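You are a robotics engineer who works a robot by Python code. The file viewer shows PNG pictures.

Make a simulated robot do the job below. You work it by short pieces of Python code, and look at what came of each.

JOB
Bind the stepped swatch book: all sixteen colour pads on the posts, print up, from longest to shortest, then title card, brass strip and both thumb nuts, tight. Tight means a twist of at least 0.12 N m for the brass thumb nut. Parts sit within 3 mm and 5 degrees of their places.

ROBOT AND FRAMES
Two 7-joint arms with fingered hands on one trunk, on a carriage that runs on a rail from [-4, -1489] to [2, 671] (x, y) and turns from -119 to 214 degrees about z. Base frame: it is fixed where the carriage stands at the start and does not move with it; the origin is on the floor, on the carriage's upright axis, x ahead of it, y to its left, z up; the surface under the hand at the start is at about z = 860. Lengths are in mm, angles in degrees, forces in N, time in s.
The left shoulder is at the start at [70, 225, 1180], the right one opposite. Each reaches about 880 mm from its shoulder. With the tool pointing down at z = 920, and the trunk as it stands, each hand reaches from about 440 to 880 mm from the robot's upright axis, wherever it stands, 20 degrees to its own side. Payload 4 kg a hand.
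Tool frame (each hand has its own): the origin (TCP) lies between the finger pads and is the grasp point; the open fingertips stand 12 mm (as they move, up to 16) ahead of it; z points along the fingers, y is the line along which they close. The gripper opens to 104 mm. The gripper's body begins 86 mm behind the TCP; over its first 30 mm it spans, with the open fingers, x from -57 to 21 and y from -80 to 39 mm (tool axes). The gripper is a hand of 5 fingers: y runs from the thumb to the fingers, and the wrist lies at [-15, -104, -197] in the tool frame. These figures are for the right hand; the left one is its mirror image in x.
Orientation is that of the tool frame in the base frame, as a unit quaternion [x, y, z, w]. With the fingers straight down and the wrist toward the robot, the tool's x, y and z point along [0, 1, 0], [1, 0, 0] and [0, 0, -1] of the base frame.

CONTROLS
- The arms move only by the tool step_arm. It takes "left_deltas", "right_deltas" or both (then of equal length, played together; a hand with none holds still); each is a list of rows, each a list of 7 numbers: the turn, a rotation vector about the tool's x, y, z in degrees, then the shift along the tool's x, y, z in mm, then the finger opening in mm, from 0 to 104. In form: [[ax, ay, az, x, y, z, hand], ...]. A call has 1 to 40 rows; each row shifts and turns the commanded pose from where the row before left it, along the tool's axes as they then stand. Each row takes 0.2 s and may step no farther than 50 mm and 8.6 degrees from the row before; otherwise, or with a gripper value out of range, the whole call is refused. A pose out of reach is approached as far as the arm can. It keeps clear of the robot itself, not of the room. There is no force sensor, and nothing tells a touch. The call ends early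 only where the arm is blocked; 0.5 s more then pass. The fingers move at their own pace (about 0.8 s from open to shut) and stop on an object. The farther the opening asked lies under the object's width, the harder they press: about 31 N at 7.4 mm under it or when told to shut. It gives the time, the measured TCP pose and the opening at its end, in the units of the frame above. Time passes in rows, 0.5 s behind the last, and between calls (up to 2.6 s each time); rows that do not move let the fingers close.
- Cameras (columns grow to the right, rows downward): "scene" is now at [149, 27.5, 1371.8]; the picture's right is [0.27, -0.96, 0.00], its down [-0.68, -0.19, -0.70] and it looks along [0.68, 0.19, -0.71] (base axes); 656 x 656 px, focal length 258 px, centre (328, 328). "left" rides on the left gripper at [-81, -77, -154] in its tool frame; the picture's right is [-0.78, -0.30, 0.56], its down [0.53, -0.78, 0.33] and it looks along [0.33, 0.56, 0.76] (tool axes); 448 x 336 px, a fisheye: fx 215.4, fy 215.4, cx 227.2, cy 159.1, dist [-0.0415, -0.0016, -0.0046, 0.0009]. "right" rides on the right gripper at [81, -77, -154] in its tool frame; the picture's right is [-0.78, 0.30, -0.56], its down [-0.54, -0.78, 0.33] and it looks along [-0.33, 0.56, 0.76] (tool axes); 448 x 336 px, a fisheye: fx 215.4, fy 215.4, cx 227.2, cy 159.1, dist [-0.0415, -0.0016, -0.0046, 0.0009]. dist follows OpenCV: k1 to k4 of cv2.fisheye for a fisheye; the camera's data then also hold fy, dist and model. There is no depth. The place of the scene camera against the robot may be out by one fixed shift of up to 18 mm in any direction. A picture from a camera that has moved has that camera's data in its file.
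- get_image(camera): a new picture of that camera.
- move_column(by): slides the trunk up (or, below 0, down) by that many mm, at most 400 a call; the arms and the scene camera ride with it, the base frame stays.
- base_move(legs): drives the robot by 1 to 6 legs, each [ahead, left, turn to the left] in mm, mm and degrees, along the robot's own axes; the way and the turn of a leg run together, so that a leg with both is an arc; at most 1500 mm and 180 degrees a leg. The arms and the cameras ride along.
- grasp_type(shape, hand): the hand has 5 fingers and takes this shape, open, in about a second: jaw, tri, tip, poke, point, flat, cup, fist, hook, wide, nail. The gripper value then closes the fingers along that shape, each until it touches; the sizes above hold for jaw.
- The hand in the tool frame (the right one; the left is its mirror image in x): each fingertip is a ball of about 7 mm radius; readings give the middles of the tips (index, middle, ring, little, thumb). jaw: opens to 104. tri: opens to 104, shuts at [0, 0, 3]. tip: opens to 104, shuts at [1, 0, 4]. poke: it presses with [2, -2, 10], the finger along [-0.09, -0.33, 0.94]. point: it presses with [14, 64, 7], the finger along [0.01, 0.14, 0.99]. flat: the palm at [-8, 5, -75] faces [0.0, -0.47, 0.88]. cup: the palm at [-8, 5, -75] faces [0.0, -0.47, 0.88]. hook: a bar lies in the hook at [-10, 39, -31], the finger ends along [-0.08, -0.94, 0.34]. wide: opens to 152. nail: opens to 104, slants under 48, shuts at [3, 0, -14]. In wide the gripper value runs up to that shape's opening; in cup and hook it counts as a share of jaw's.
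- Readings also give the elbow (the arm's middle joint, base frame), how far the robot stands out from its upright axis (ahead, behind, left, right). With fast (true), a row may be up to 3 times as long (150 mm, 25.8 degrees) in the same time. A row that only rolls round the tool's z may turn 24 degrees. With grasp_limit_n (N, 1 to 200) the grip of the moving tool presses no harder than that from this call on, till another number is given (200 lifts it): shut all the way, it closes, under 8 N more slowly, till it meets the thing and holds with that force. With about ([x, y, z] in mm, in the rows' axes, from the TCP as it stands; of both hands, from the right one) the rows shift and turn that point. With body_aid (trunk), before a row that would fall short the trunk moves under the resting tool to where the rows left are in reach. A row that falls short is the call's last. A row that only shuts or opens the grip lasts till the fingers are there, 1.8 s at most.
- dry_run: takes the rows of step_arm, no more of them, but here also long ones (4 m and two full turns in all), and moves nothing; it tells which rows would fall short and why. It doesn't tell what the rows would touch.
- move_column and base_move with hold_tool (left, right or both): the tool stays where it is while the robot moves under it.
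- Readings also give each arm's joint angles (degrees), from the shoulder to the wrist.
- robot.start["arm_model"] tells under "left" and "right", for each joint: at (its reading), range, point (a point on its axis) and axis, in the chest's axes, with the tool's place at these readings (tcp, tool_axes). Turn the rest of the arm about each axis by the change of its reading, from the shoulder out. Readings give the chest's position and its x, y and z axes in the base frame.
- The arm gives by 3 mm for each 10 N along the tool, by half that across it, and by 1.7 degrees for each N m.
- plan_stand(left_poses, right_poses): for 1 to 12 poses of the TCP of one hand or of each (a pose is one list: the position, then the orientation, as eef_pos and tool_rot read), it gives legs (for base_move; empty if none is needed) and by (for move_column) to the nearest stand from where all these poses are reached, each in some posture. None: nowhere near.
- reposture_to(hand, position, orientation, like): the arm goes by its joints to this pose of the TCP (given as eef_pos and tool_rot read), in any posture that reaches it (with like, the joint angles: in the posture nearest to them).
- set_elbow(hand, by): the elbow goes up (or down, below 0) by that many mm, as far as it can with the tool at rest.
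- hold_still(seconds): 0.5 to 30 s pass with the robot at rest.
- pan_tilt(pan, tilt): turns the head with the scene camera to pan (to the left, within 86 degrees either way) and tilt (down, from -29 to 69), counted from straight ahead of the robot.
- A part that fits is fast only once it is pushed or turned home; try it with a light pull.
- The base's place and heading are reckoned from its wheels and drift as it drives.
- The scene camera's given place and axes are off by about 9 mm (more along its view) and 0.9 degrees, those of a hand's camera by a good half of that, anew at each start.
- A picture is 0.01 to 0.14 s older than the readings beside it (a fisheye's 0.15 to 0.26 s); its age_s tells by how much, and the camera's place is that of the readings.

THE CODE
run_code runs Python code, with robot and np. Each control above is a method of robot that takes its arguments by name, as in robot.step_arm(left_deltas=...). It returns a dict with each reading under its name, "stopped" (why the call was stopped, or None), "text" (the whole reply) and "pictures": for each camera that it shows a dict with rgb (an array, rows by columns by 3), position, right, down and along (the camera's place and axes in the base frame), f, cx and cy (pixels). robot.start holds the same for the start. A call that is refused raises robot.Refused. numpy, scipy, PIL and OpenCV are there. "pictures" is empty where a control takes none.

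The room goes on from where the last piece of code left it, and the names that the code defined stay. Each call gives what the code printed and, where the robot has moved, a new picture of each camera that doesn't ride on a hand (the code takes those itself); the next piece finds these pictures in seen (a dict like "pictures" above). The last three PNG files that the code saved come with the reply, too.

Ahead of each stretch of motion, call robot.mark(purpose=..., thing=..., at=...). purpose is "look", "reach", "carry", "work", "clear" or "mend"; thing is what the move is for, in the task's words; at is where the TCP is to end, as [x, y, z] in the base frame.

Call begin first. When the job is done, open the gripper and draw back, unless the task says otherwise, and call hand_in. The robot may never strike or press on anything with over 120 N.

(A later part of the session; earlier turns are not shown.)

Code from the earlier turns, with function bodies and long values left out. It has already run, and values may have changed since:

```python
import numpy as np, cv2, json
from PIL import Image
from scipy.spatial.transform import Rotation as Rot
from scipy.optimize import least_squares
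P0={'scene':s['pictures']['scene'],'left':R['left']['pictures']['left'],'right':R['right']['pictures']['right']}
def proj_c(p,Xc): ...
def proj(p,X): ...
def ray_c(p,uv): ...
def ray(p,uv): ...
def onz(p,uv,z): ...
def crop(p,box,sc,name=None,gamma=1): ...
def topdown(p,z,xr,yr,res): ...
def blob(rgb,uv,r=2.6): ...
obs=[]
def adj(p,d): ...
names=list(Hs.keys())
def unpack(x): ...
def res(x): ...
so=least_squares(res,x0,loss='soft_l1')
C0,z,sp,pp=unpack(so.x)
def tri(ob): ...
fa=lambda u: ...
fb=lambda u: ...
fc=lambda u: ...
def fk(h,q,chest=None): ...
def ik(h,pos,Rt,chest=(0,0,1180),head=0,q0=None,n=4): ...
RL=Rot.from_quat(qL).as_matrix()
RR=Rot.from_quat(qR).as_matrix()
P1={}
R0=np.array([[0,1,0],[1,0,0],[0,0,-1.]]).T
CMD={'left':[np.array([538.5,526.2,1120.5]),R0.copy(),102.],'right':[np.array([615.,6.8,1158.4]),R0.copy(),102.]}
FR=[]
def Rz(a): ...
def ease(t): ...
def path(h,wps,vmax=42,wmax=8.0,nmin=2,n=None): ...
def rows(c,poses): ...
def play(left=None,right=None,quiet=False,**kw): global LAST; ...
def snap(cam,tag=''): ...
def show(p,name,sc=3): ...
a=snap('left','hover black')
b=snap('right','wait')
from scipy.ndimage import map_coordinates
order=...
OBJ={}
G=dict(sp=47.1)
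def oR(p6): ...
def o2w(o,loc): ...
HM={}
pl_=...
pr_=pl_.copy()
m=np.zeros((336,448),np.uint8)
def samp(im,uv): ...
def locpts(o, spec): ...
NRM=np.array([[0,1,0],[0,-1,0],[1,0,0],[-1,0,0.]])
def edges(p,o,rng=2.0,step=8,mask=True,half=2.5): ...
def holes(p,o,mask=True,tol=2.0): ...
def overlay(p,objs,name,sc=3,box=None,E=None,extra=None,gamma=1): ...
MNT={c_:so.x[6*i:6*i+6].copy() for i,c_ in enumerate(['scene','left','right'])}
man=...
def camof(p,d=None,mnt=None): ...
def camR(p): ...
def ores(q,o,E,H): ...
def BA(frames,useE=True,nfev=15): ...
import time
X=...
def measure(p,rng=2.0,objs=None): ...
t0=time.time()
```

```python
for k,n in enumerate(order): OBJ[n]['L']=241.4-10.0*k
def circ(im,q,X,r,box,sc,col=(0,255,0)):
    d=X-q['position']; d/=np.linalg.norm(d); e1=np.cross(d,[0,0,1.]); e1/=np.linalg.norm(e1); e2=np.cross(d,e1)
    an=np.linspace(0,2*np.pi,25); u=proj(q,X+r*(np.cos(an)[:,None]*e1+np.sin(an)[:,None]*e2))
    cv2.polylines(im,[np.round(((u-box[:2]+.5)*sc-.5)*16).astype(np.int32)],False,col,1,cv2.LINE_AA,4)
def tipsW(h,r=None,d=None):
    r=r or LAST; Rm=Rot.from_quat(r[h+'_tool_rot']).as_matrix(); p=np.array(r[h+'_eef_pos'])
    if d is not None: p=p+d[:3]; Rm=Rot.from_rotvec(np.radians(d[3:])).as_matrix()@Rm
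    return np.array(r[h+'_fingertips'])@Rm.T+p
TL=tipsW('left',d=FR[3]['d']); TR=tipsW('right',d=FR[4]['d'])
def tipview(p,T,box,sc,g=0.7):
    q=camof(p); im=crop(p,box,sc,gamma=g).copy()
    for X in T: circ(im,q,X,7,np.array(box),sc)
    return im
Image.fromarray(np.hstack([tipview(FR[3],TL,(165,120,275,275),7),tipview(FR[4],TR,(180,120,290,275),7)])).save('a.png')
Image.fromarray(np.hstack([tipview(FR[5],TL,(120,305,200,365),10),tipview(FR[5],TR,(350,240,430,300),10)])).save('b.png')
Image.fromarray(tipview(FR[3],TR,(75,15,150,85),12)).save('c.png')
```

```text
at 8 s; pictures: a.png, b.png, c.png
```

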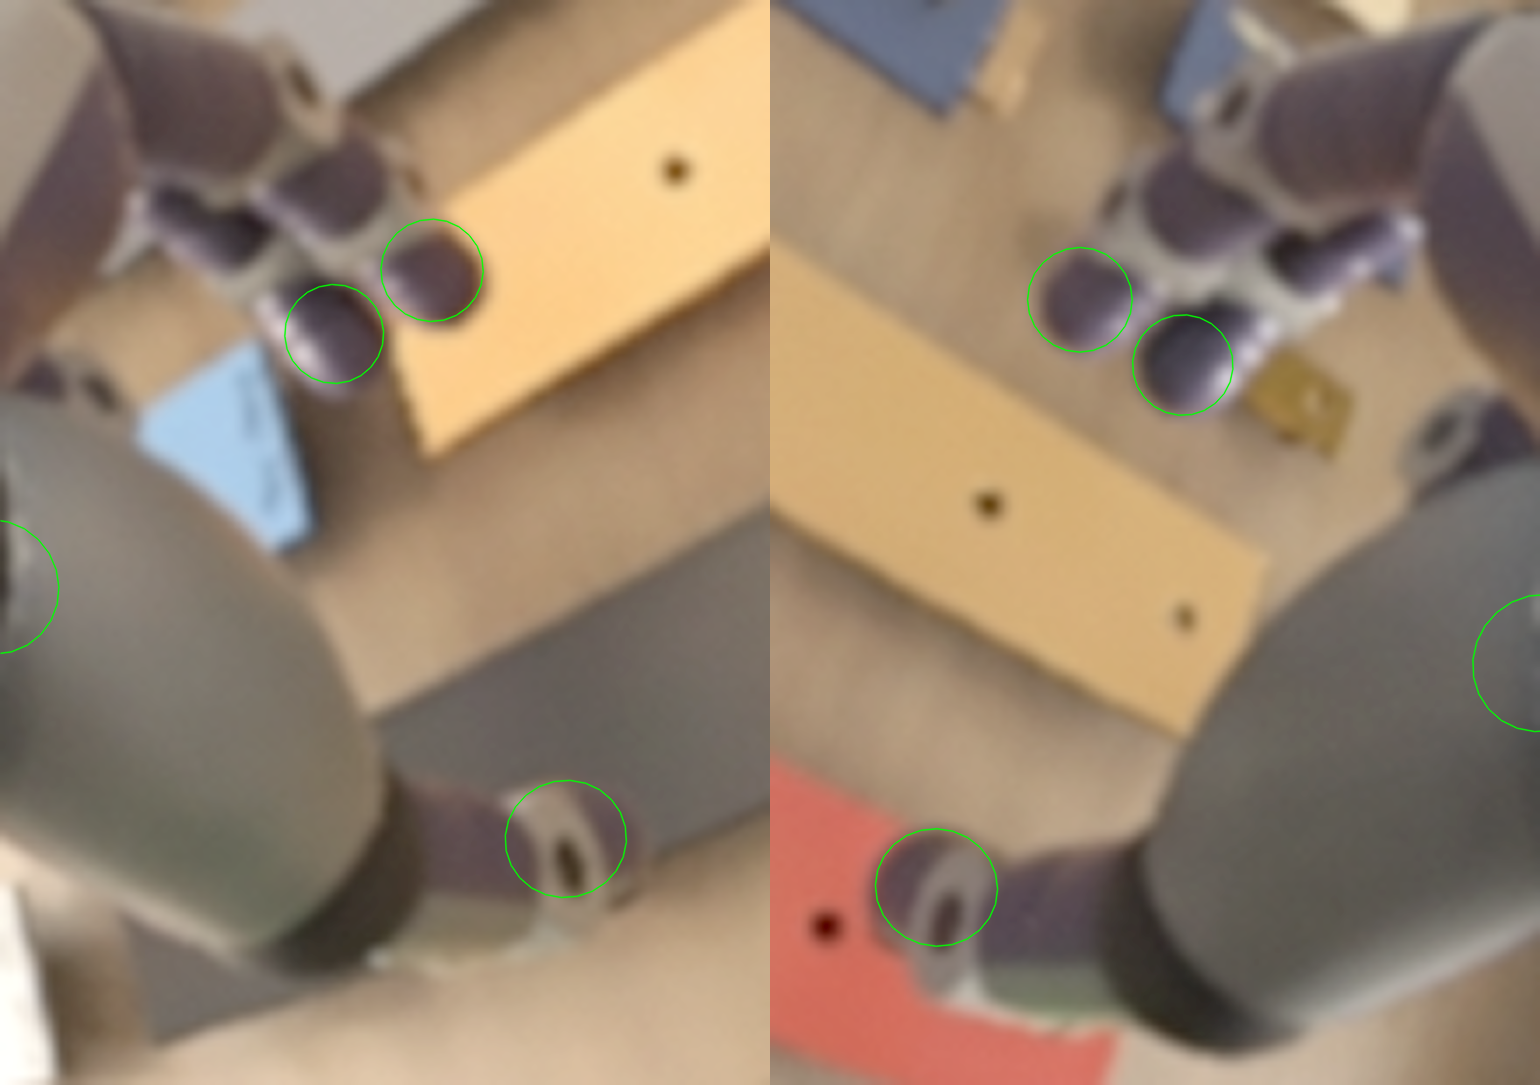

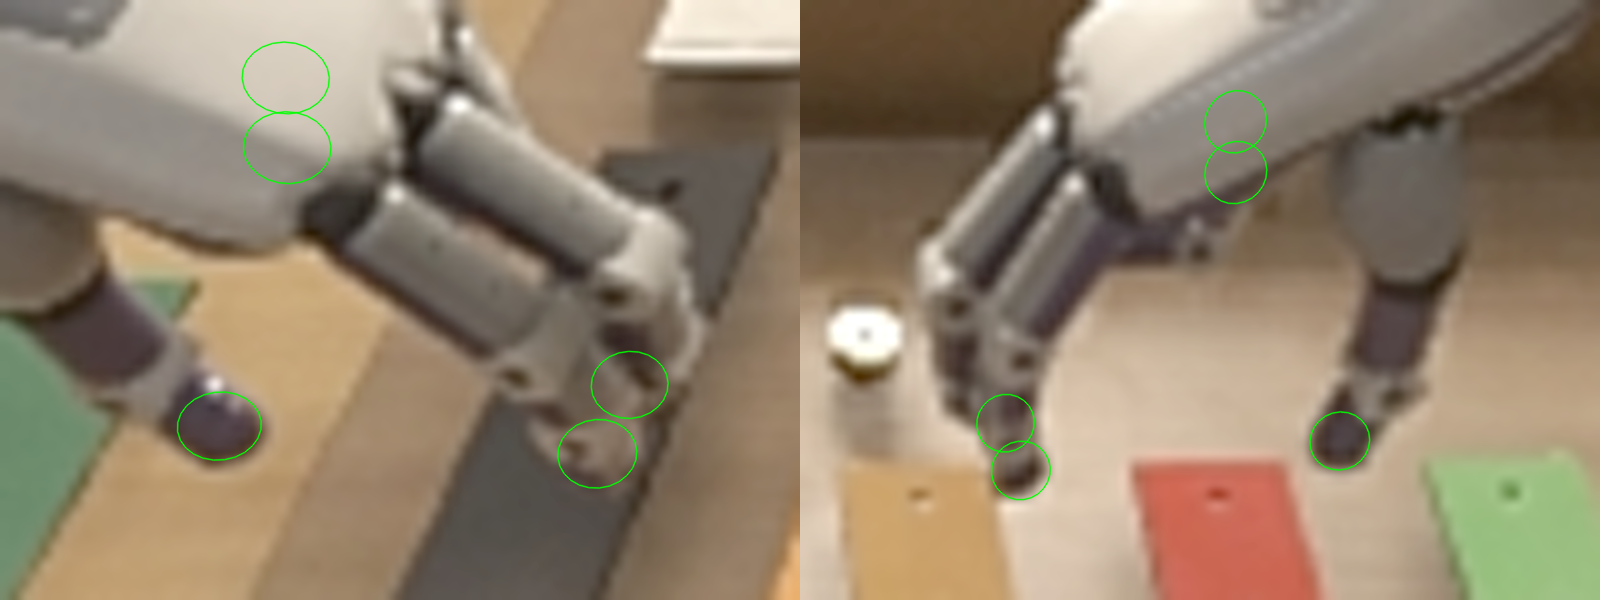

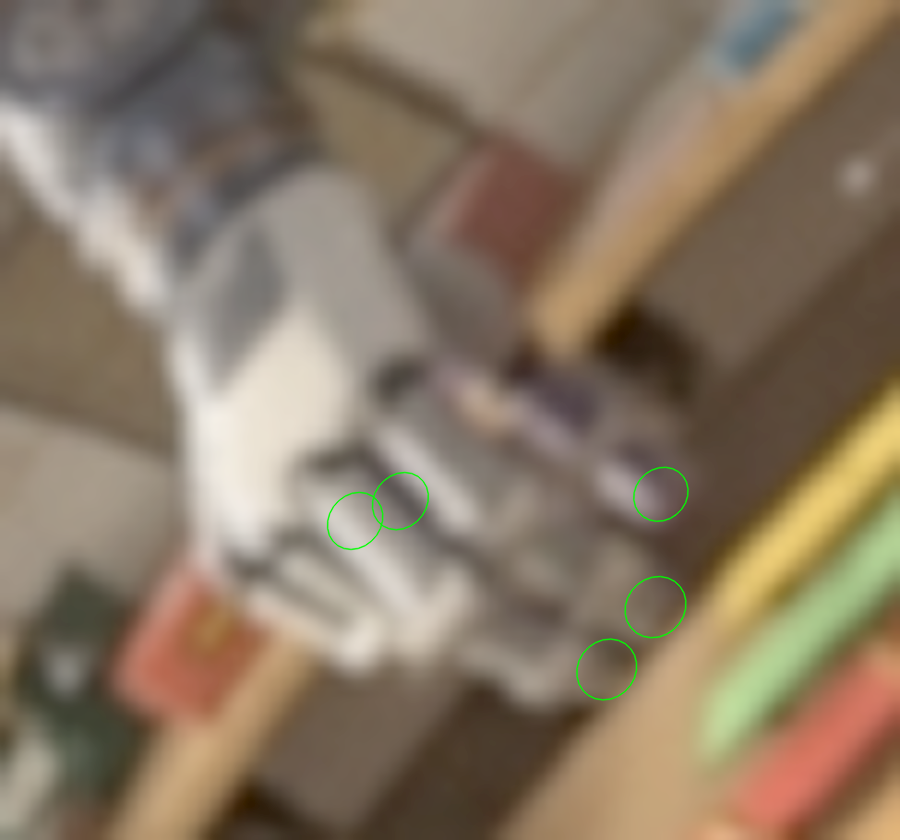

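```python
def postobs(p,xy,zs,w=4.0):
    q=camof(p); im=p.setdefault('imf',p['rgb'].astype(np.float32)); out=[]
    for z in zs:
        X=np.r_[xy,z]; u=proj(q,X); t=proj(q,X+[0,0,1])-u; tl=np.linalg.norm(t); t/=tl; n=np.array([t[1],-t[0]])
        if p['cam'] in HM and HM[p['cam']][int(np.clip(u[1],0,335)),int(np.clip(u[0],0,447))]: continue
        ss=np.arange(-w,w+.01,.25); pr=samp(im,u+ss[:,None]*n)
        if np.linalg.norm(pr[0]-pr[-1])>14: continue
        bg=pr[0]+(pr[-1]-pr[0])*((ss+w)/(2*w))[:,None]; d=np.linalg.norm(pr-bg,axis=1)
        if d.max()<20: continue
        ww=np.clip(d-.25*d.max(),0,None); c=(ww*ss).sum()/ww.sum()
        out.append((z,u+c*n,n,(d>d.max()/2).sum()*.25*np.linalg.norm(X-q['position'])/p['f']))
    return q,out
POST=[np.array([598.,156.7]),np.array([549.6,157.])]
for k in(0,1):
    for it in range(2):
        ob=[(p,)+postobs(p,POST[k],np.arange(880,940,2.),4. if p['cam']!='scene' else 3.) for p in FR if not(p['cam']=='right' and p['tag']=='P1')]
        def f(x): return np.array([(proj(q,np.r_[x,z])-u)@n for p,q,o in ob for z,u,n,w in o])
        o_=least_squares(f,POST[k],loss='soft_l1',f_scale=.2); POST[k]=o_.x
    print(k,POST[k])
    for p,q,o in ob:
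        if o: print('  ',p['cam'],p['tag'],len(o),np.round(np.median([(proj(q,np.r_[POST[k],z])-u)@n for z,u,n,w in o]),2),'width',np.round(np.median([w for z,u,n,w in o]),1))
def postview(p,box,sc,zs=(872,880,900,920,930,940,950,960),g=.8):
    q=camof(p); im=crop(p,box,sc,gamma=g).copy(); box=np.array(box)
    for xy in POST:
        for z in zs:
            an=np.linspace(0,2*np.pi,25); u=proj(q,np.c_[xy[0]+2.5*np.cos(an),xy[1]+2.5*np.sin(an),z+0*an])
            cv2.polylines(im,[np.round(((u-box[:2]+.5)*sc-.5)*16).astype(np.int32)],False,(0,255,0),1,cv2.LINE_AA,4)
    return im
Image.fromarray(postview(FR[4],(160,55,250,145),12)).save('a.png')
Image.fromarray(np.hstack([postview(FR[3],(125,55,185,115),14),postview(FR[5],(308,285,348,345),14)])).save('b.png')
```

```text
0 [597.61 156.55]
   scene P1 5 0.05 width 5.9
   left P1 13 -0.05 width 6.4
   left hover black 5 0.45 width 7.2
   right wait 25 -0.02 width 4.5
   scene hover black 6 0.21 width 5.8
   scene P0 3 0.08 width 5.3
   left P0 9 -0.22 width 5.5
   right P0 19 -0.11 width 6.1
1 [549.33 157.33]
   scene P1 30 -0.03 width 4.3
   left P1 4 0.02 width 6.3
   left hover black 4 0.23 width 6.2
   right wait 27 0.04 width 4.6
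   scene hover black 30 0.0 width 4.3
   scene P0 15 0.22 width 5.0
   left P0 17 -0.05 width 5.2
   right P0 10 -0.14 width 6.2
at 8 s; pictures: a.png, b.png
```

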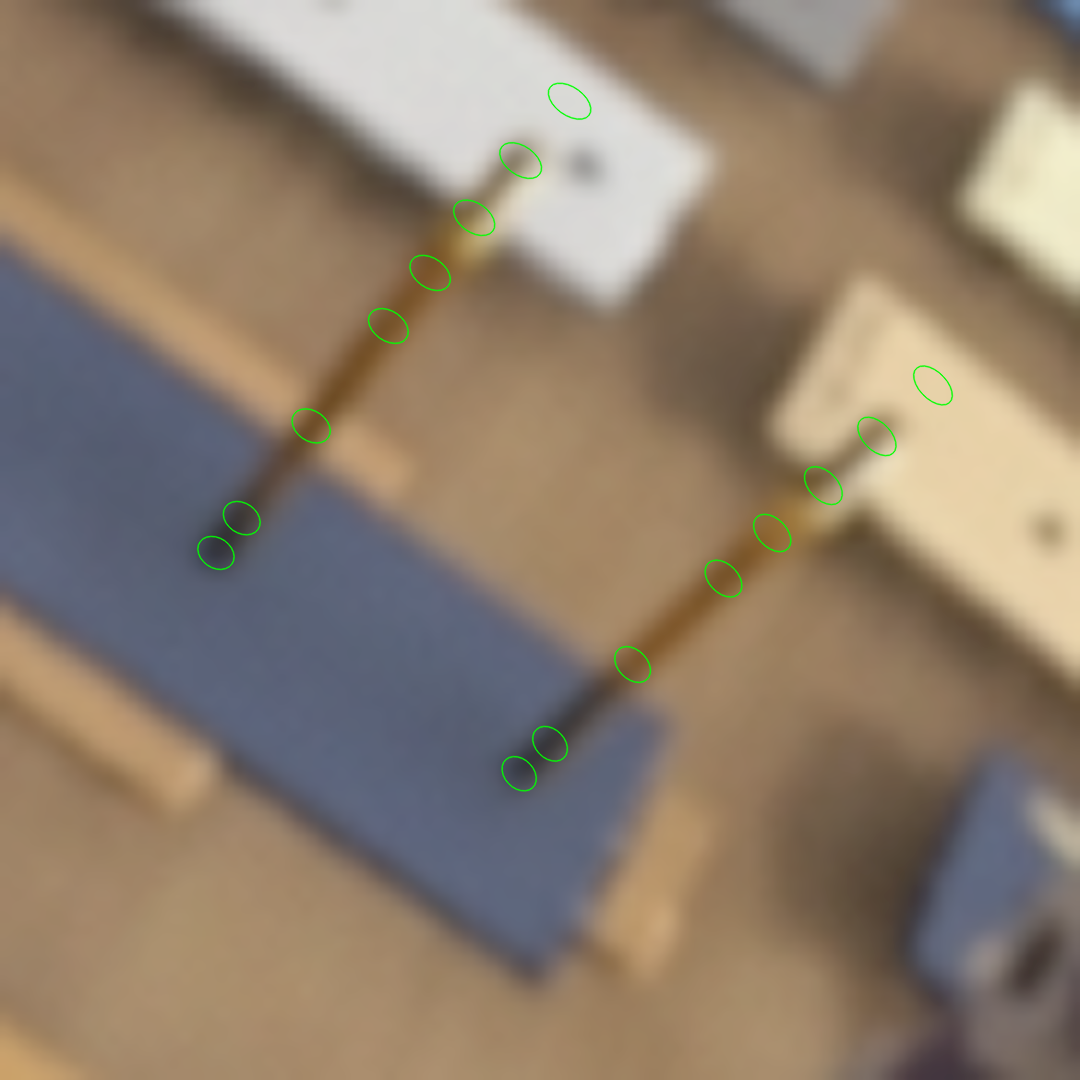

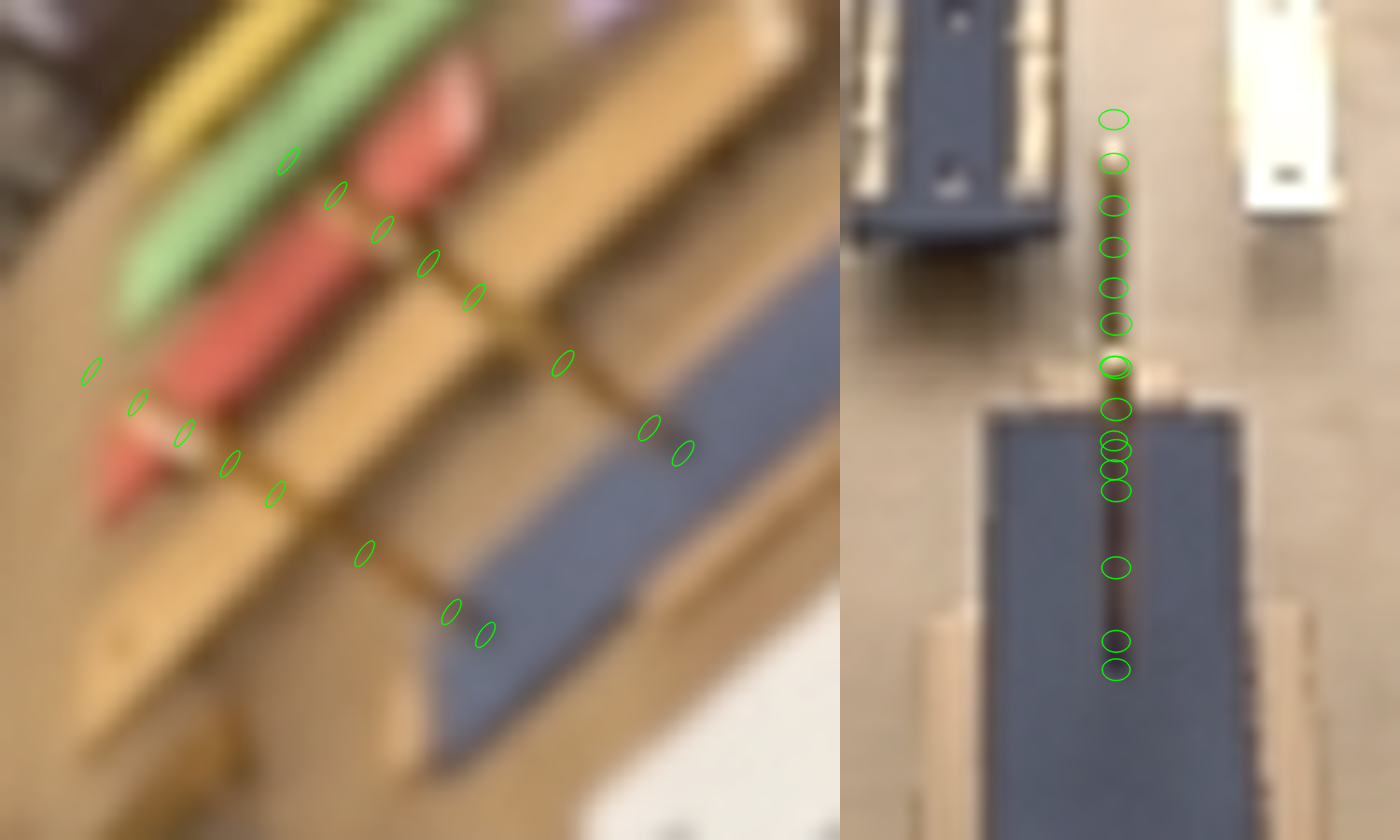

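```python
POST=[np.array([598.2,156.8]),np.array([549.8,157.05])]; YAW=-0.3; ZT=953.
for n in order+['title','cover']: OBJ[n]['p'][3]=YAW
RH={'left':Rz(YAW)@RL,'right':Rz(YAW)@RR}
g=o2w(OBJ['black'],[-114,0,0]); g[2]=882; g[0]-=1; print(g)
robot.mark(purpose="reach",thing="black colour pad",at=g.tolist())
r=play(left=path('left',[(g+[0,0,22],RH['left'],62),(g,RH['left'],62)],vmax=20))
a=snap('left','at black'); c=snap('scene','at black'); print(r['left_fingertips'])
def loc(p,objs=None,rngs=(3.,1.5),pr=(.7,.12),quiet=False):
    """register a picture against the map"""
    p.setdefault('d',np.zeros(6))
    for rng in rngs:
        measure(p,rng,objs)
        def f(d):
            q=camof(p,d); r=[ores(q,OBJ[n],p['E'].get(n),p['H'].get(n)) for n in set(p['E'])|set(p['H'])]
            r=np.concatenate(r) if r else np.zeros(0); r=np.sign(r)*np.sqrt(4*np.log1p(r*r/4))*.6
            return np.r_[r,d[:3]/pr[0],d[3:]/pr[1]]
        o=least_squares(f,p['d']); p['d']=o.x
    p['sd']=np.sqrt(np.diag(np.linalg.inv(o.jac.T@o.jac)))
    if not quiet: print(p['cam'],p['tag'],'d',p['d'],'sd',p['sd'],'n',len(o.fun),'rms',round(np.sqrt(np.mean(o.fun**2)),2))
    return camof(p)
q=loc(a,pr=(1.5,.3)); loc(c)
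T=tipsW('left',d=a['d']); print(T)
overlay(q,OBJ.values(),'a.png',extra=T[[0,1,4]])
Image.fromarray(tipview(c,T,(120,335,220,415),10)).save('b.png')
```

```text
[463.91 513.04 882.  ]
left cmd [463.91 513.04 882.  ] err [ 0.69 -1.84 -0.2 ] rot [-0.11  0.   -0.04] w 62.7 t 9.7 n 5
[[-8.1, 38.0, 4.3], [8.7, 38.5, 4.0], [24.4, -6.6, -54.4], [36.4, -7.9, -60.8], [0.0, -39.6, 3.1]]
left at black d [-1.28  0.93  6.02 -0.06  0.03 -0.22] sd [0.36 0.43 0.59 0.11 0.11 0.08] n 164 rms 0.52
scene at black d [-0.33 -0.2  -0.02  0.01  0.02 -0.01] sd [0.37 0.34 0.28 0.03 0.04 0.02] n 877 rms 0.28
[[454.85 474.2  883.64]
 [471.64 473.53 883.93]
 [487.81 518.65 942.19]
 [499.83 519.85 948.58]
 [463.71 551.72 884.6 ]]
at 10 s; pictures: scene, a.png, b.png
```

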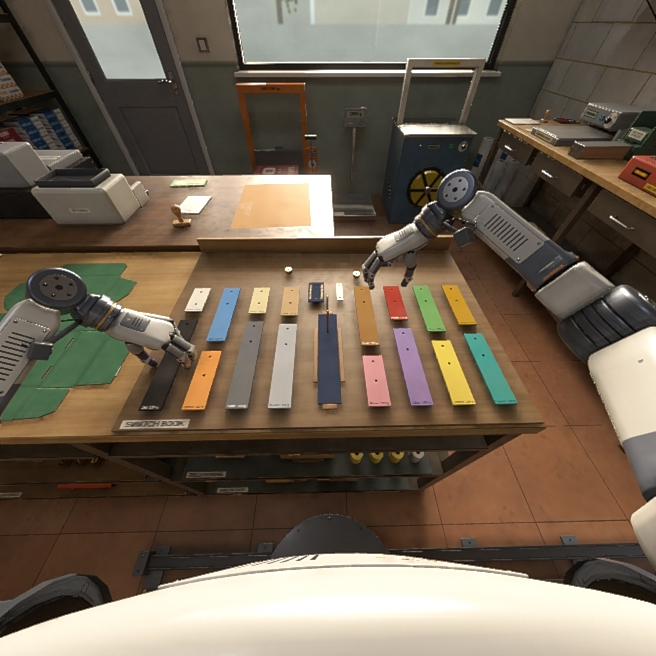

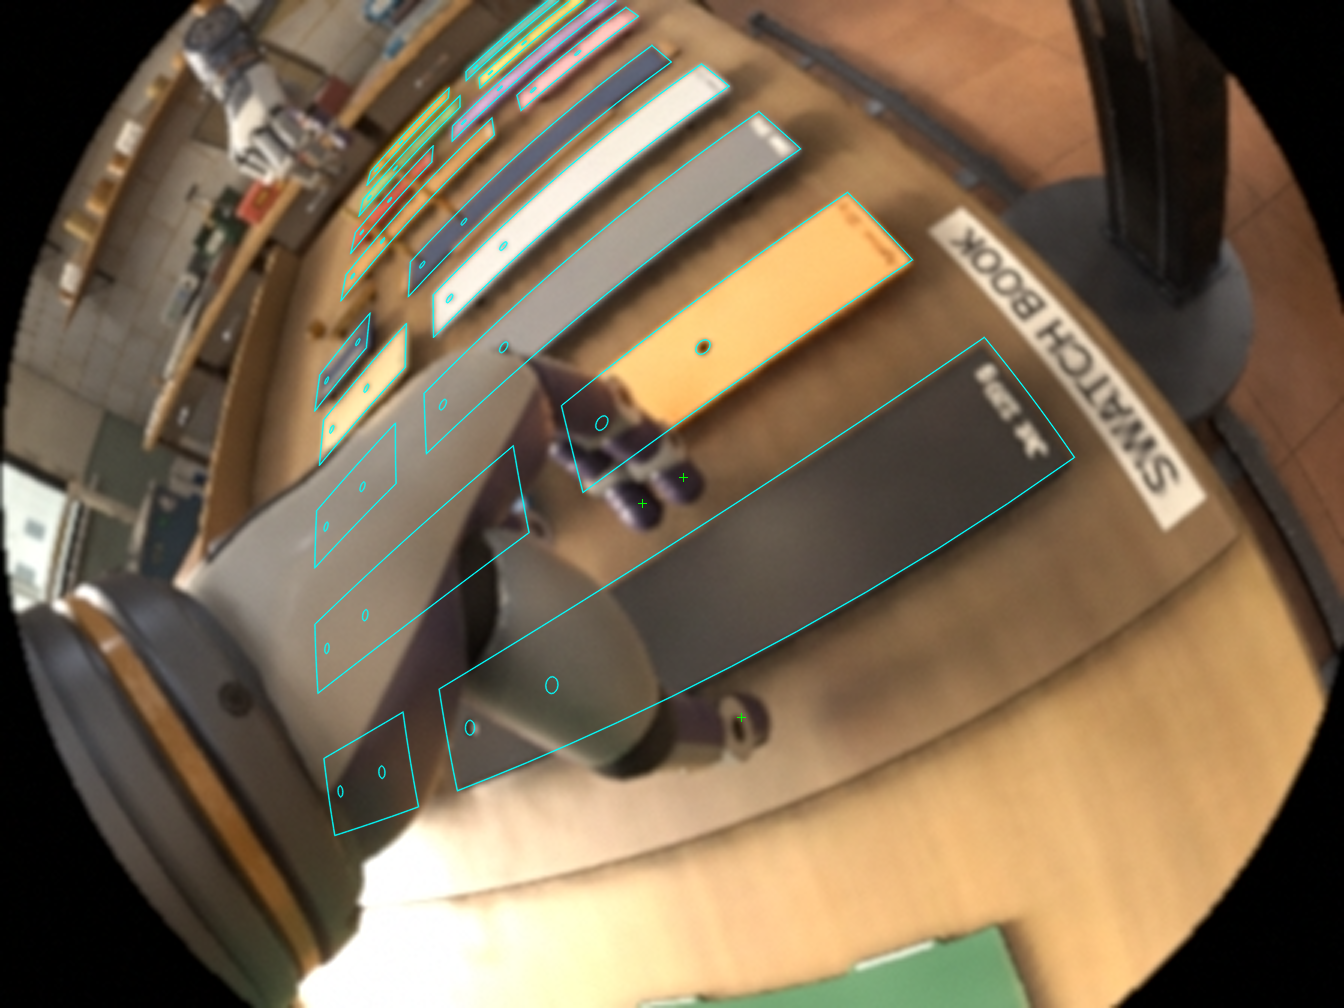

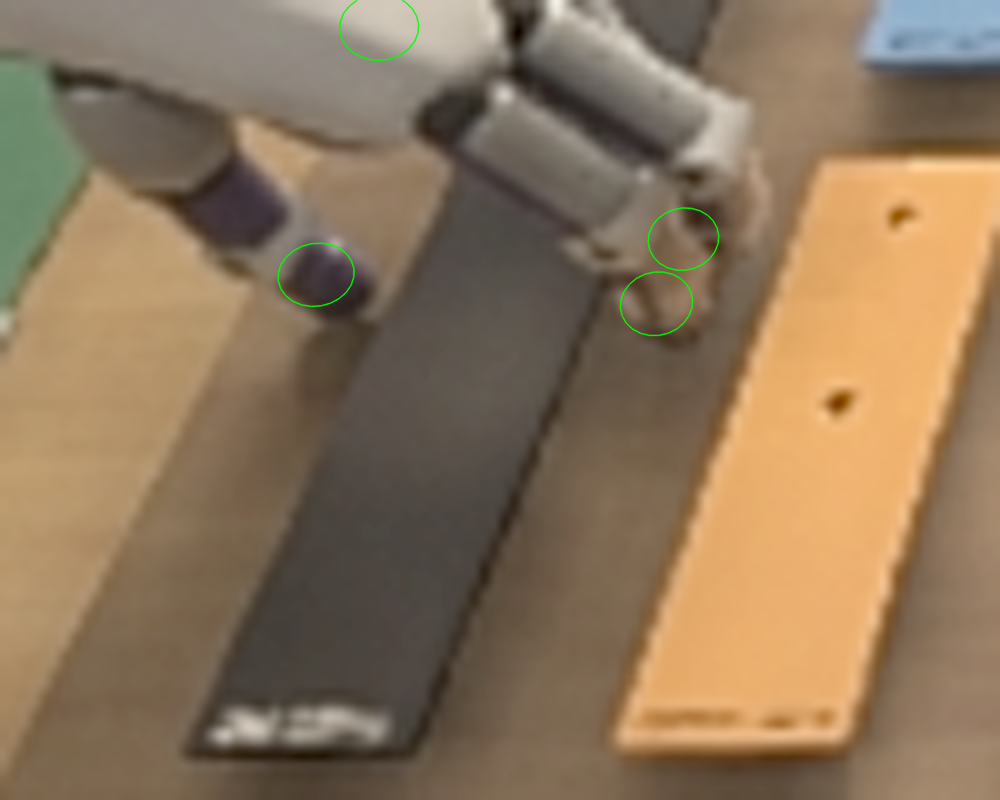

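```python
print(a['age_s']); FR[:]=[p for p in FR if p is not a]
a=snap('left','at black'); print(a['age_s'],a['position'])
q=loc(a,pr=(1.5,.3))
rr=robot.get_image(camera='left'); print(rr.keys(), rr['pictures']['left']['age_s'],rr['pictures']['left']['position'], np.abs(rr['pictures']['left']['rgb'].astype(int)-a['rgb']).mean())
```

```text
0.231
0.231 [ 384.   589.7 1033.7]
left at black d [-1.11  0.89  6.03 -0.05  0.04 -0.23] sd [0.41 0.44 0.6  0.11 0.11 0.08] n 164 rms 0.53
dict_keys(['stopped', 'text', 'taken', 'pictures']) 0.231 [ 384.   589.7 1033.7] 4.253434576955782
at 10 s; pictures: none, as the robot has not moved
```

```python
print(rr['text'],rr['taken'])
LAST=r=robot.hold_still(seconds=0.5); print(r['clock'],r['left_eef_pos'],r['left_tool_rot'],r['chest position'])
FR[:]=[p for p in FR if p is not a]
a=snap('left','at black'); print(a['age_s'],a['position'])
q=loc(a,pr=(1.5,.3))
b2=snap('right','wait2'); loc(b2,pr=(1.5,.3)); print(b2['position'],FR[4]['position'],camof(b2)['position'],camof(FR[4])['position'])
print(np.degrees(Rot.from_matrix(camof(b2)['R'].T@camof(FR[4])['R']).as_rotvec()))
```

```text
taken 
10.2 [464.5, 511.4, 882.2] [1.0, -0.003, 0.0, 0.001] [1.2, 158.9, 1182.6]
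0.242 [ 383.7  589.8 1034.2]
left at black d [-1.38  0.23  0.78  0.14 -0.05 -0.06] sd [0.28 0.38 0.54 0.1  0.11 0.07] n 190 rms 0.51
right wait2 d [ 0.53  0.34 -1.04 -0.12 -0.06  0.12] sd [0.14 0.09 0.18 0.04 0.05 0.02] n 516 rms 0.35
[ 542.9  -67.2 1119.4] [ 543.4  -67.4 1119. ] [ 547.57  -59.84 1115.94] [ 547.02  -60.25 1116.9 ]
[-0.06  0.    0.17]
at 10 s; pictures: scene
```

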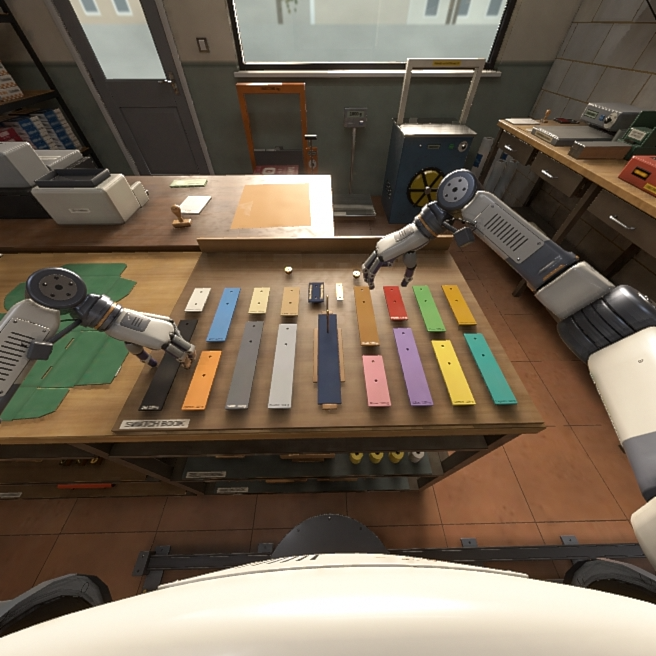

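```python
FR[3]['stale']=FR[4]['stale']=True
good=[p for p in FR if not p.get('stale') and p['tag']!='at black' or p is a]
OLD={n:o['p'].copy() for n,o in OBJ.items()}
for p in good: measure(p,1.5)
for p in good:
    for n in('red','black','grey','tan'):
        if n in p['E']: p['E'][n]=p['E'][n][p['E'][n][:,0]!=3]
BA(good,nfev=5)
for n,o in OBJ.items(): print(n,o['p'][:4],round(o['L'],1),o['p'][:3]-OLD[n][:3])
```

```text
rms 0.31148093299847107 5536 {'sp': np.float64(48.42), 'z': np.float64(879.86), 'W': np.float64(45.18), 'e': np.float64(16.09), 't': np.float64(2.15), 'bias': np.float64(0.01), 'base': array([ 0.74, -0.47, -0.02]), 'hz': np.float64(0.03)}
mnt {'scene': array([ -8.32,  -1.  , -10.  ,   0.07,  -1.14,  -1.12]), 'left': array([-4.13,  2.09,  2.5 , -0.2 , -0.18,  0.57]), 'right': array([ 3.83, -2.31,  7.1 ,  0.14, -0.62,  0.26])}
sd [1.17 1.98 2.2  0.09 0.11 0.1  1.62 1.19 2.15 0.11 0.1  0.1  1.64 1.16 2.13 0.11 0.09 0.1  2.74 0.11 0.15 0.33 0.18 0.02 0.16 0.64 0.79 0.07 2.75
 0.2  0.69]
scene P1 [-0.43 -0.06  0.01  0.01 -0.   -0.02]
left P1 [ 0.54  0.24 -1.01 -0.01 -0.03 -0.08]
right P1 [ 0.22  0.3  -0.44  0.07 -0.04  0.11]
scene hover black [-0.25 -0.13  0.01  0.01  0.02 -0.02]
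scene P0 [ 0.56  0.38  0.06 -0.02 -0.02  0.02]
left P0 [-0.65  0.06  0.45 -0.06  0.01 -0.09]
right P0 [ 0.18 -0.46 -0.06 -0.   -0.05  0.04]
left at black [-1.37  0.23  0.78  0.14 -0.04 -0.06]
right wait2 [ 0.53  0.34 -1.03 -0.12 -0.06  0.12]
black [578.91 512.45 879.86  -0.3 ] 263.1 [0.   0.01 0.  ]
grey [569.54 342.65 879.86  -0.3 ] 206.7 [-0.   -0.01  0.  ]
lgrey [558.91 257.33 879.86  -0.3 ] 221.5 [-0.    0.01  0.  ]
tan [698.45  55.82 879.86  -0.29] 205.1 [ 0.   -0.01  0.  ]
purple [537.21 -28.9  879.86  -0.3 ] 201.5 [0.01 0.01 0.  ]
blue [700.54 427.36 879.86  -0.3 ] 191.5 [-0.01 -0.    0.  ]
teal [ 515.87 -200.07  879.86   -0.3 ] 181.4 [-0.  0.  0.]
green [ 697.53 -115.42  879.86   -0.29] 171.4 [-0.01 -0.01  0.  ]
yellow [ 496.38 -114.31  879.86   -0.3 ] 161.5 [-0.  0.  0.]
gold [ 696.89 -200.82  879.86   -0.29] 151.4 [-0.01 -0.01  0.  ]
orange [479.64 428.36 879.86  -0.3 ] 141.4 [-0. -0.  0.]
red [697.37 -29.62 879.86  -0.29] 123.4 [ 0.   -0.01  0.  ]
pink [457.29  56.95 879.86  -0.31] 121.4 [0.01 0.01 0.  ]
sand [699.48 256.57 879.86  -0.31] 111.3 [0.   0.01 0.  ]
cream [699.83 342.04 879.86  -0.3 ] 101.4 [ 0. -0.  0.]
white [700.95 512.42 879.86  -0.33] 91.4 [0.01 0.02 0.  ]
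title [718.67 186.2  879.86  -0.31] 79.1 [ 0.01 -0.01  0.  ]
cover [599.08 156.76 870.66  -0.3 ] 252.1 [ 0.   -0.   -0.01]
at 10 s; pictures: none, as the robot has not moved
```

```python
def GN(f,x0,it=5,eps=1e-3):
    x=np.array(x0,float)
    for k in range(it):
        r,pr=f(x); w=0.6/np.sqrt(1+r*r/4); F=np.r_[r*w,pr]; J=np.empty((len(F),len(x)))
        for j in range(len(x)):
            y=x.copy(); y[j]+=eps; r2,p2=f(y); J[:,j]=(np.r_[r2*w,p2]-F)/eps
        A=J.T@J; dx=-np.linalg.solve(A,J.T@F); x=x+dx
        if np.abs(dx).max()<0.01: break
    r,pr=f(x); return x,np.sqrt(np.diag(np.linalg.inv(A))),r
G['L0']=241.4
def BA(frames,it=4):
    on=[n for n in OBJ]
    x0=np.concatenate([MNT['scene'],MNT['left'],MNT['right'],[G['z'],G['W'],G['e'],G['t'],G['sp'],G['bias'],G['L0'],YAW],G['base'],[OBJ['cover']['p'][2],OBJ['cover']['W'],OBJ['cover']['L']]]+[OBJ[n]['p'][:2] for n in on]+[p['d'] for p in frames])
    def setx(x):
        for i,c_ in enumerate(['scene','left','right']): MNT[c_]=x[6*i:6*i+6].copy()
        G['z'],G['W'],G['e'],G['t'],G['sp'],G['bias'],G['L0'],G['yaw']=x[18:26]; G['base']=x[26:29].copy()
        for i,n in enumerate(on):
            v=x[32+2*i:34+2*i]; o=OBJ[n]; o['p']=np.array([v[0],v[1],G['z'],G['yaw'],0,0]); o['W']=G['W']; o['e']=G['e']; o['t']=G['t']
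            o['L']=G['L0']-10*(order.index(n) if n in order else 16)
        OBJ['cover']['p'][2],OBJ['cover']['W'],OBJ['cover']['L']=x[29:32]
        k=32+2*len(on)
        for i,p in enumerate(frames): p['d']=x[k+6*i:k+6*i+6].copy()
    def f(x):
        setx(x); r=[]
        for p in frames:
            q=camof(p)
            for n in sorted(set(p['E'])|set(p['H'])):
                if n in OBJ: r.append(ores(q,OBJ[n],p['E'].get(n),p['H'].get(n)))
        pr=[MNT['scene']/[11,11,11,1,1,1],MNT['left']/[4,4,4,.5,.5,.5],MNT['right']/[4,4,4,.5,.5,.5],G['base']/[2,3,.2],[(G['t']-3)/1,G['bias']/.2,(G['z']-879.9)/1.],(x-x0)/200]
        pr+=[p['d']/[.7,.7,.7,.12,.12,.12] for p in frames]
        return np.concatenate(r),np.concatenate(pr)
    x,sd,r=GN(f,x0,it); setx(x)
    print('mad',np.median(np.abs(r)),len(r),{k:np.round(v,2).tolist() for k,v in G.items()}); print('mnt',MNT); print('sd',sd[:32])
    for p in frames: print(p['cam'],p['tag'],p['d'])
for k,n in enumerate(order): OBJ[n]['L']=241.4-10.0*k
G['hz']=0.
BA(good)
for n,o in OBJ.items(): print(n,o['p'][:4],round(o['L'],1),o['p'][:3]-OLD[n][:3])
```

```text
mad 0.2812975592749153 5301 {'sp': 48.31, 'z': 880.01, 'W': 45.07, 'e': 16.07, 't': 2.19, 'bias': 0.01, 'base': [0.48, -0.34, -0.03], 'hz': 0.0, 'L0': 241.12, 'yaw': -0.35}
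mnt {'scene': array([-8.3 , -0.95, -8.53,  0.04, -1.17, -1.16]), 'left': array([-3.74,  1.61,  3.16, -0.28, -0.24,  0.48]), 'right': array([ 3.76, -1.77,  8.35,  0.1 , -0.56,  0.26])}
sd [1.13 0.94 1.22 0.08 0.11 0.1  0.85 0.8  1.03 0.11 0.09 0.1  0.89 0.78 1.   0.11 0.09 0.1  0.94 0.11 0.14 0.31 0.17 0.02 0.27 0.11 0.64 0.78 0.07
 0.96 0.19 0.51]
scene P1 [-0.46 -0.03  0.03  0.01 -0.   -0.02]
left P1 [ 0.36  0.04 -1.14 -0.02 -0.07  0.01]
right P1 [ 0.05  0.37 -0.03  0.05 -0.05  0.03]
scene hover black [-0.26 -0.1   0.06  0.02  0.02 -0.02]
scene P0 [ 0.64  0.35 -0.01 -0.03 -0.03  0.02]
left P0 [-0.65  0.    0.35 -0.05 -0.01 -0.01]
right P0 [ 0.08 -0.37  0.14  0.03 -0.06 -0.05]
left at black [ 0.1  -0.34  0.77  0.07 -0.02  0.01]
right wait2 [ 0.15  0.09 -0.23 -0.11 -0.11  0.01]
black [579.51 511.45 880.01  -0.35] 241.1 [ 0.61 -0.99  0.14]
grey [569.96 341.94 880.01  -0.35] 231.1 [ 0.42 -0.72  0.14]
lgrey [559.26 256.88 880.01  -0.35] 221.1 [ 0.35 -0.44  0.14]
tan [698.35  55.53 880.01  -0.35] 211.1 [-0.09 -0.29  0.14]
purple [537.32 -28.71 880.01  -0.35] 201.1 [0.11 0.19 0.14]
blue [700.76 426.39 880.01  -0.35] 191.1 [ 0.21 -0.97  0.14]
teal [ 515.83 -199.45  880.01   -0.35] 181.1 [-0.04  0.62  0.14]
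green [ 697.08 -115.3   880.01   -0.35] 171.1 [-0.46  0.11  0.14]
yellow [ 496.43 -113.91  880.01   -0.35] 161.1 [0.04 0.4  0.14]
gold [ 696.42 -200.53  880.01   -0.35] 151.1 [-0.47  0.28  0.14]
orange [480.3  427.58 880.01  -0.35] 141.1 [ 0.65 -0.78  0.14]
red [697.15 -29.71 880.01  -0.35] 131.1 [-0.21 -0.09  0.14]
pink [457.67  57.02 880.01  -0.35] 121.1 [0.39 0.08 0.14]
sand [699.6  256.   880.01  -0.35] 111.1 [ 0.13 -0.56  0.14]
cream [700.04 341.25 880.01  -0.35] 101.1 [ 0.21 -0.78  0.14]
white [701.35 511.46 880.01  -0.35] 91.1 [ 0.41 -0.94  0.14]
title [719.31 185.36 880.01  -0.35] 81.1 [ 0.65 -0.85  0.14]
cover [599.24 156.45 870.75  -0.35] 251.5 [ 0.17 -0.31  0.09]
at 10 s; pictures: none, as the robot has not moved
```

```python
YAW=G['yaw']
for k in(0,1):
    ob=[(p,)+postobs(p,POST[k],np.arange(880,932,2.),4. if p['cam']!='scene' else 3.) for p in good if not(p['cam']=='right' and p['tag']=='P1')]
    def f(x): return np.array([(proj(q,np.r_[x,z])-u)@n for p,q,o in ob for z,u,n,w in o])
    print(least_squares(f,POST[k],loss='soft_l1',f_scale=.2).x)
POST=[np.array([598.3,156.35]),np.array([550.1,156.65])]
NOM={}
for h,sg in(('left',-1),('right',1)):
    NOM[h]=(np.array([81.*sg,-77,-154]),Rot.from_matrix([camR(P0[h])@R0,camR(P1[h])@R0]).mean().as_matrix())
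def tcp_of(p):
    h=p['cam']; q=camof(p,mnt=np.zeros(6)); Rt=q['R'].T@NOM[h][1]; return q['position']-Rt@NOM[h][0],Rt
def rv(A,B): return np.degrees(Rot.from_matrix(A@B.T).as_rotvec())
for p in (a,b2):
    t_,Rt=tcp_of(p); print(p['cam'],t_,t_-p['cmd'][0],rv(Rt,p['cmd'][1]))
robot.mark(purpose="reach",thing="black colour pad",at=CMD['left'][0].tolist())
r=play(left=[[CMD['left'][0],CMD['left'][1],30.],[CMD['left'][0],CMD['left'][1],30.]],grasp_limit_n=10); print(r['left_fingertips'])
a=snap('left','grip black'); c=snap('scene','grip black'); q=loc(a,pr=(1.5,.3)); loc(c)
t_,Rt=tcp_of(a); print(t_,t_-a['cmd'][0],rv(Rt,a['cmd'][1]))
T=tipsW('left',d=a['d']); print(T)
overlay(q,OBJ.values(),'a.png',extra=T[[0,1,4]])
Image.fromarray(tipview(c,T,(120,335,220,415),10)).save('b.png')
```

```text
[597.78 156.34]
[549.59 157.04]
left [464.88 511.76 881.36] [ 0.98 -1.28 -0.64] [-0.02 -0.21 -0.01]
right [624.02  10.07 965.25] [-0.98  0.07  0.25] [ 0.09  0.03 -0.24]
left cmd [463.91 513.04 882.  ] err [ 0.59 -1.54  0.1 ] rot [-0.11  0.   -0.04] w 40.4 t 11.8 n 2
[[-9.0, 26.8, 4.8], [9.2, 26.3, 2.1], [24.6, -6.9, -62.1], [36.4, -8.5, -67.2], [0.1, -28.9, 2.7]]
left grip black d [-0.05  0.18  1.09  0.07 -0.02  0.07] sd [0.27 0.35 0.53 0.1  0.1  0.07] n 189 rms 0.43
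scene grip black d [-0.51  0.07 -0.3  -0.01 -0.01 -0.02] sd [0.38 0.35 0.29 0.03 0.04 0.02] n 882 rms 0.33
[464.7  512.31 881.56] [ 0.79 -0.73 -0.44] [-0.01 -0.2   0.06]
[[455.33 484.92 878.41]
 [473.53 485.34 881.12]
 [489.06 518.51 945.3 ]
 [500.87 520.06 950.4 ]
 [464.69 540.58 880.47]]
at 12 s; pictures: scene, a.png, b.png
```

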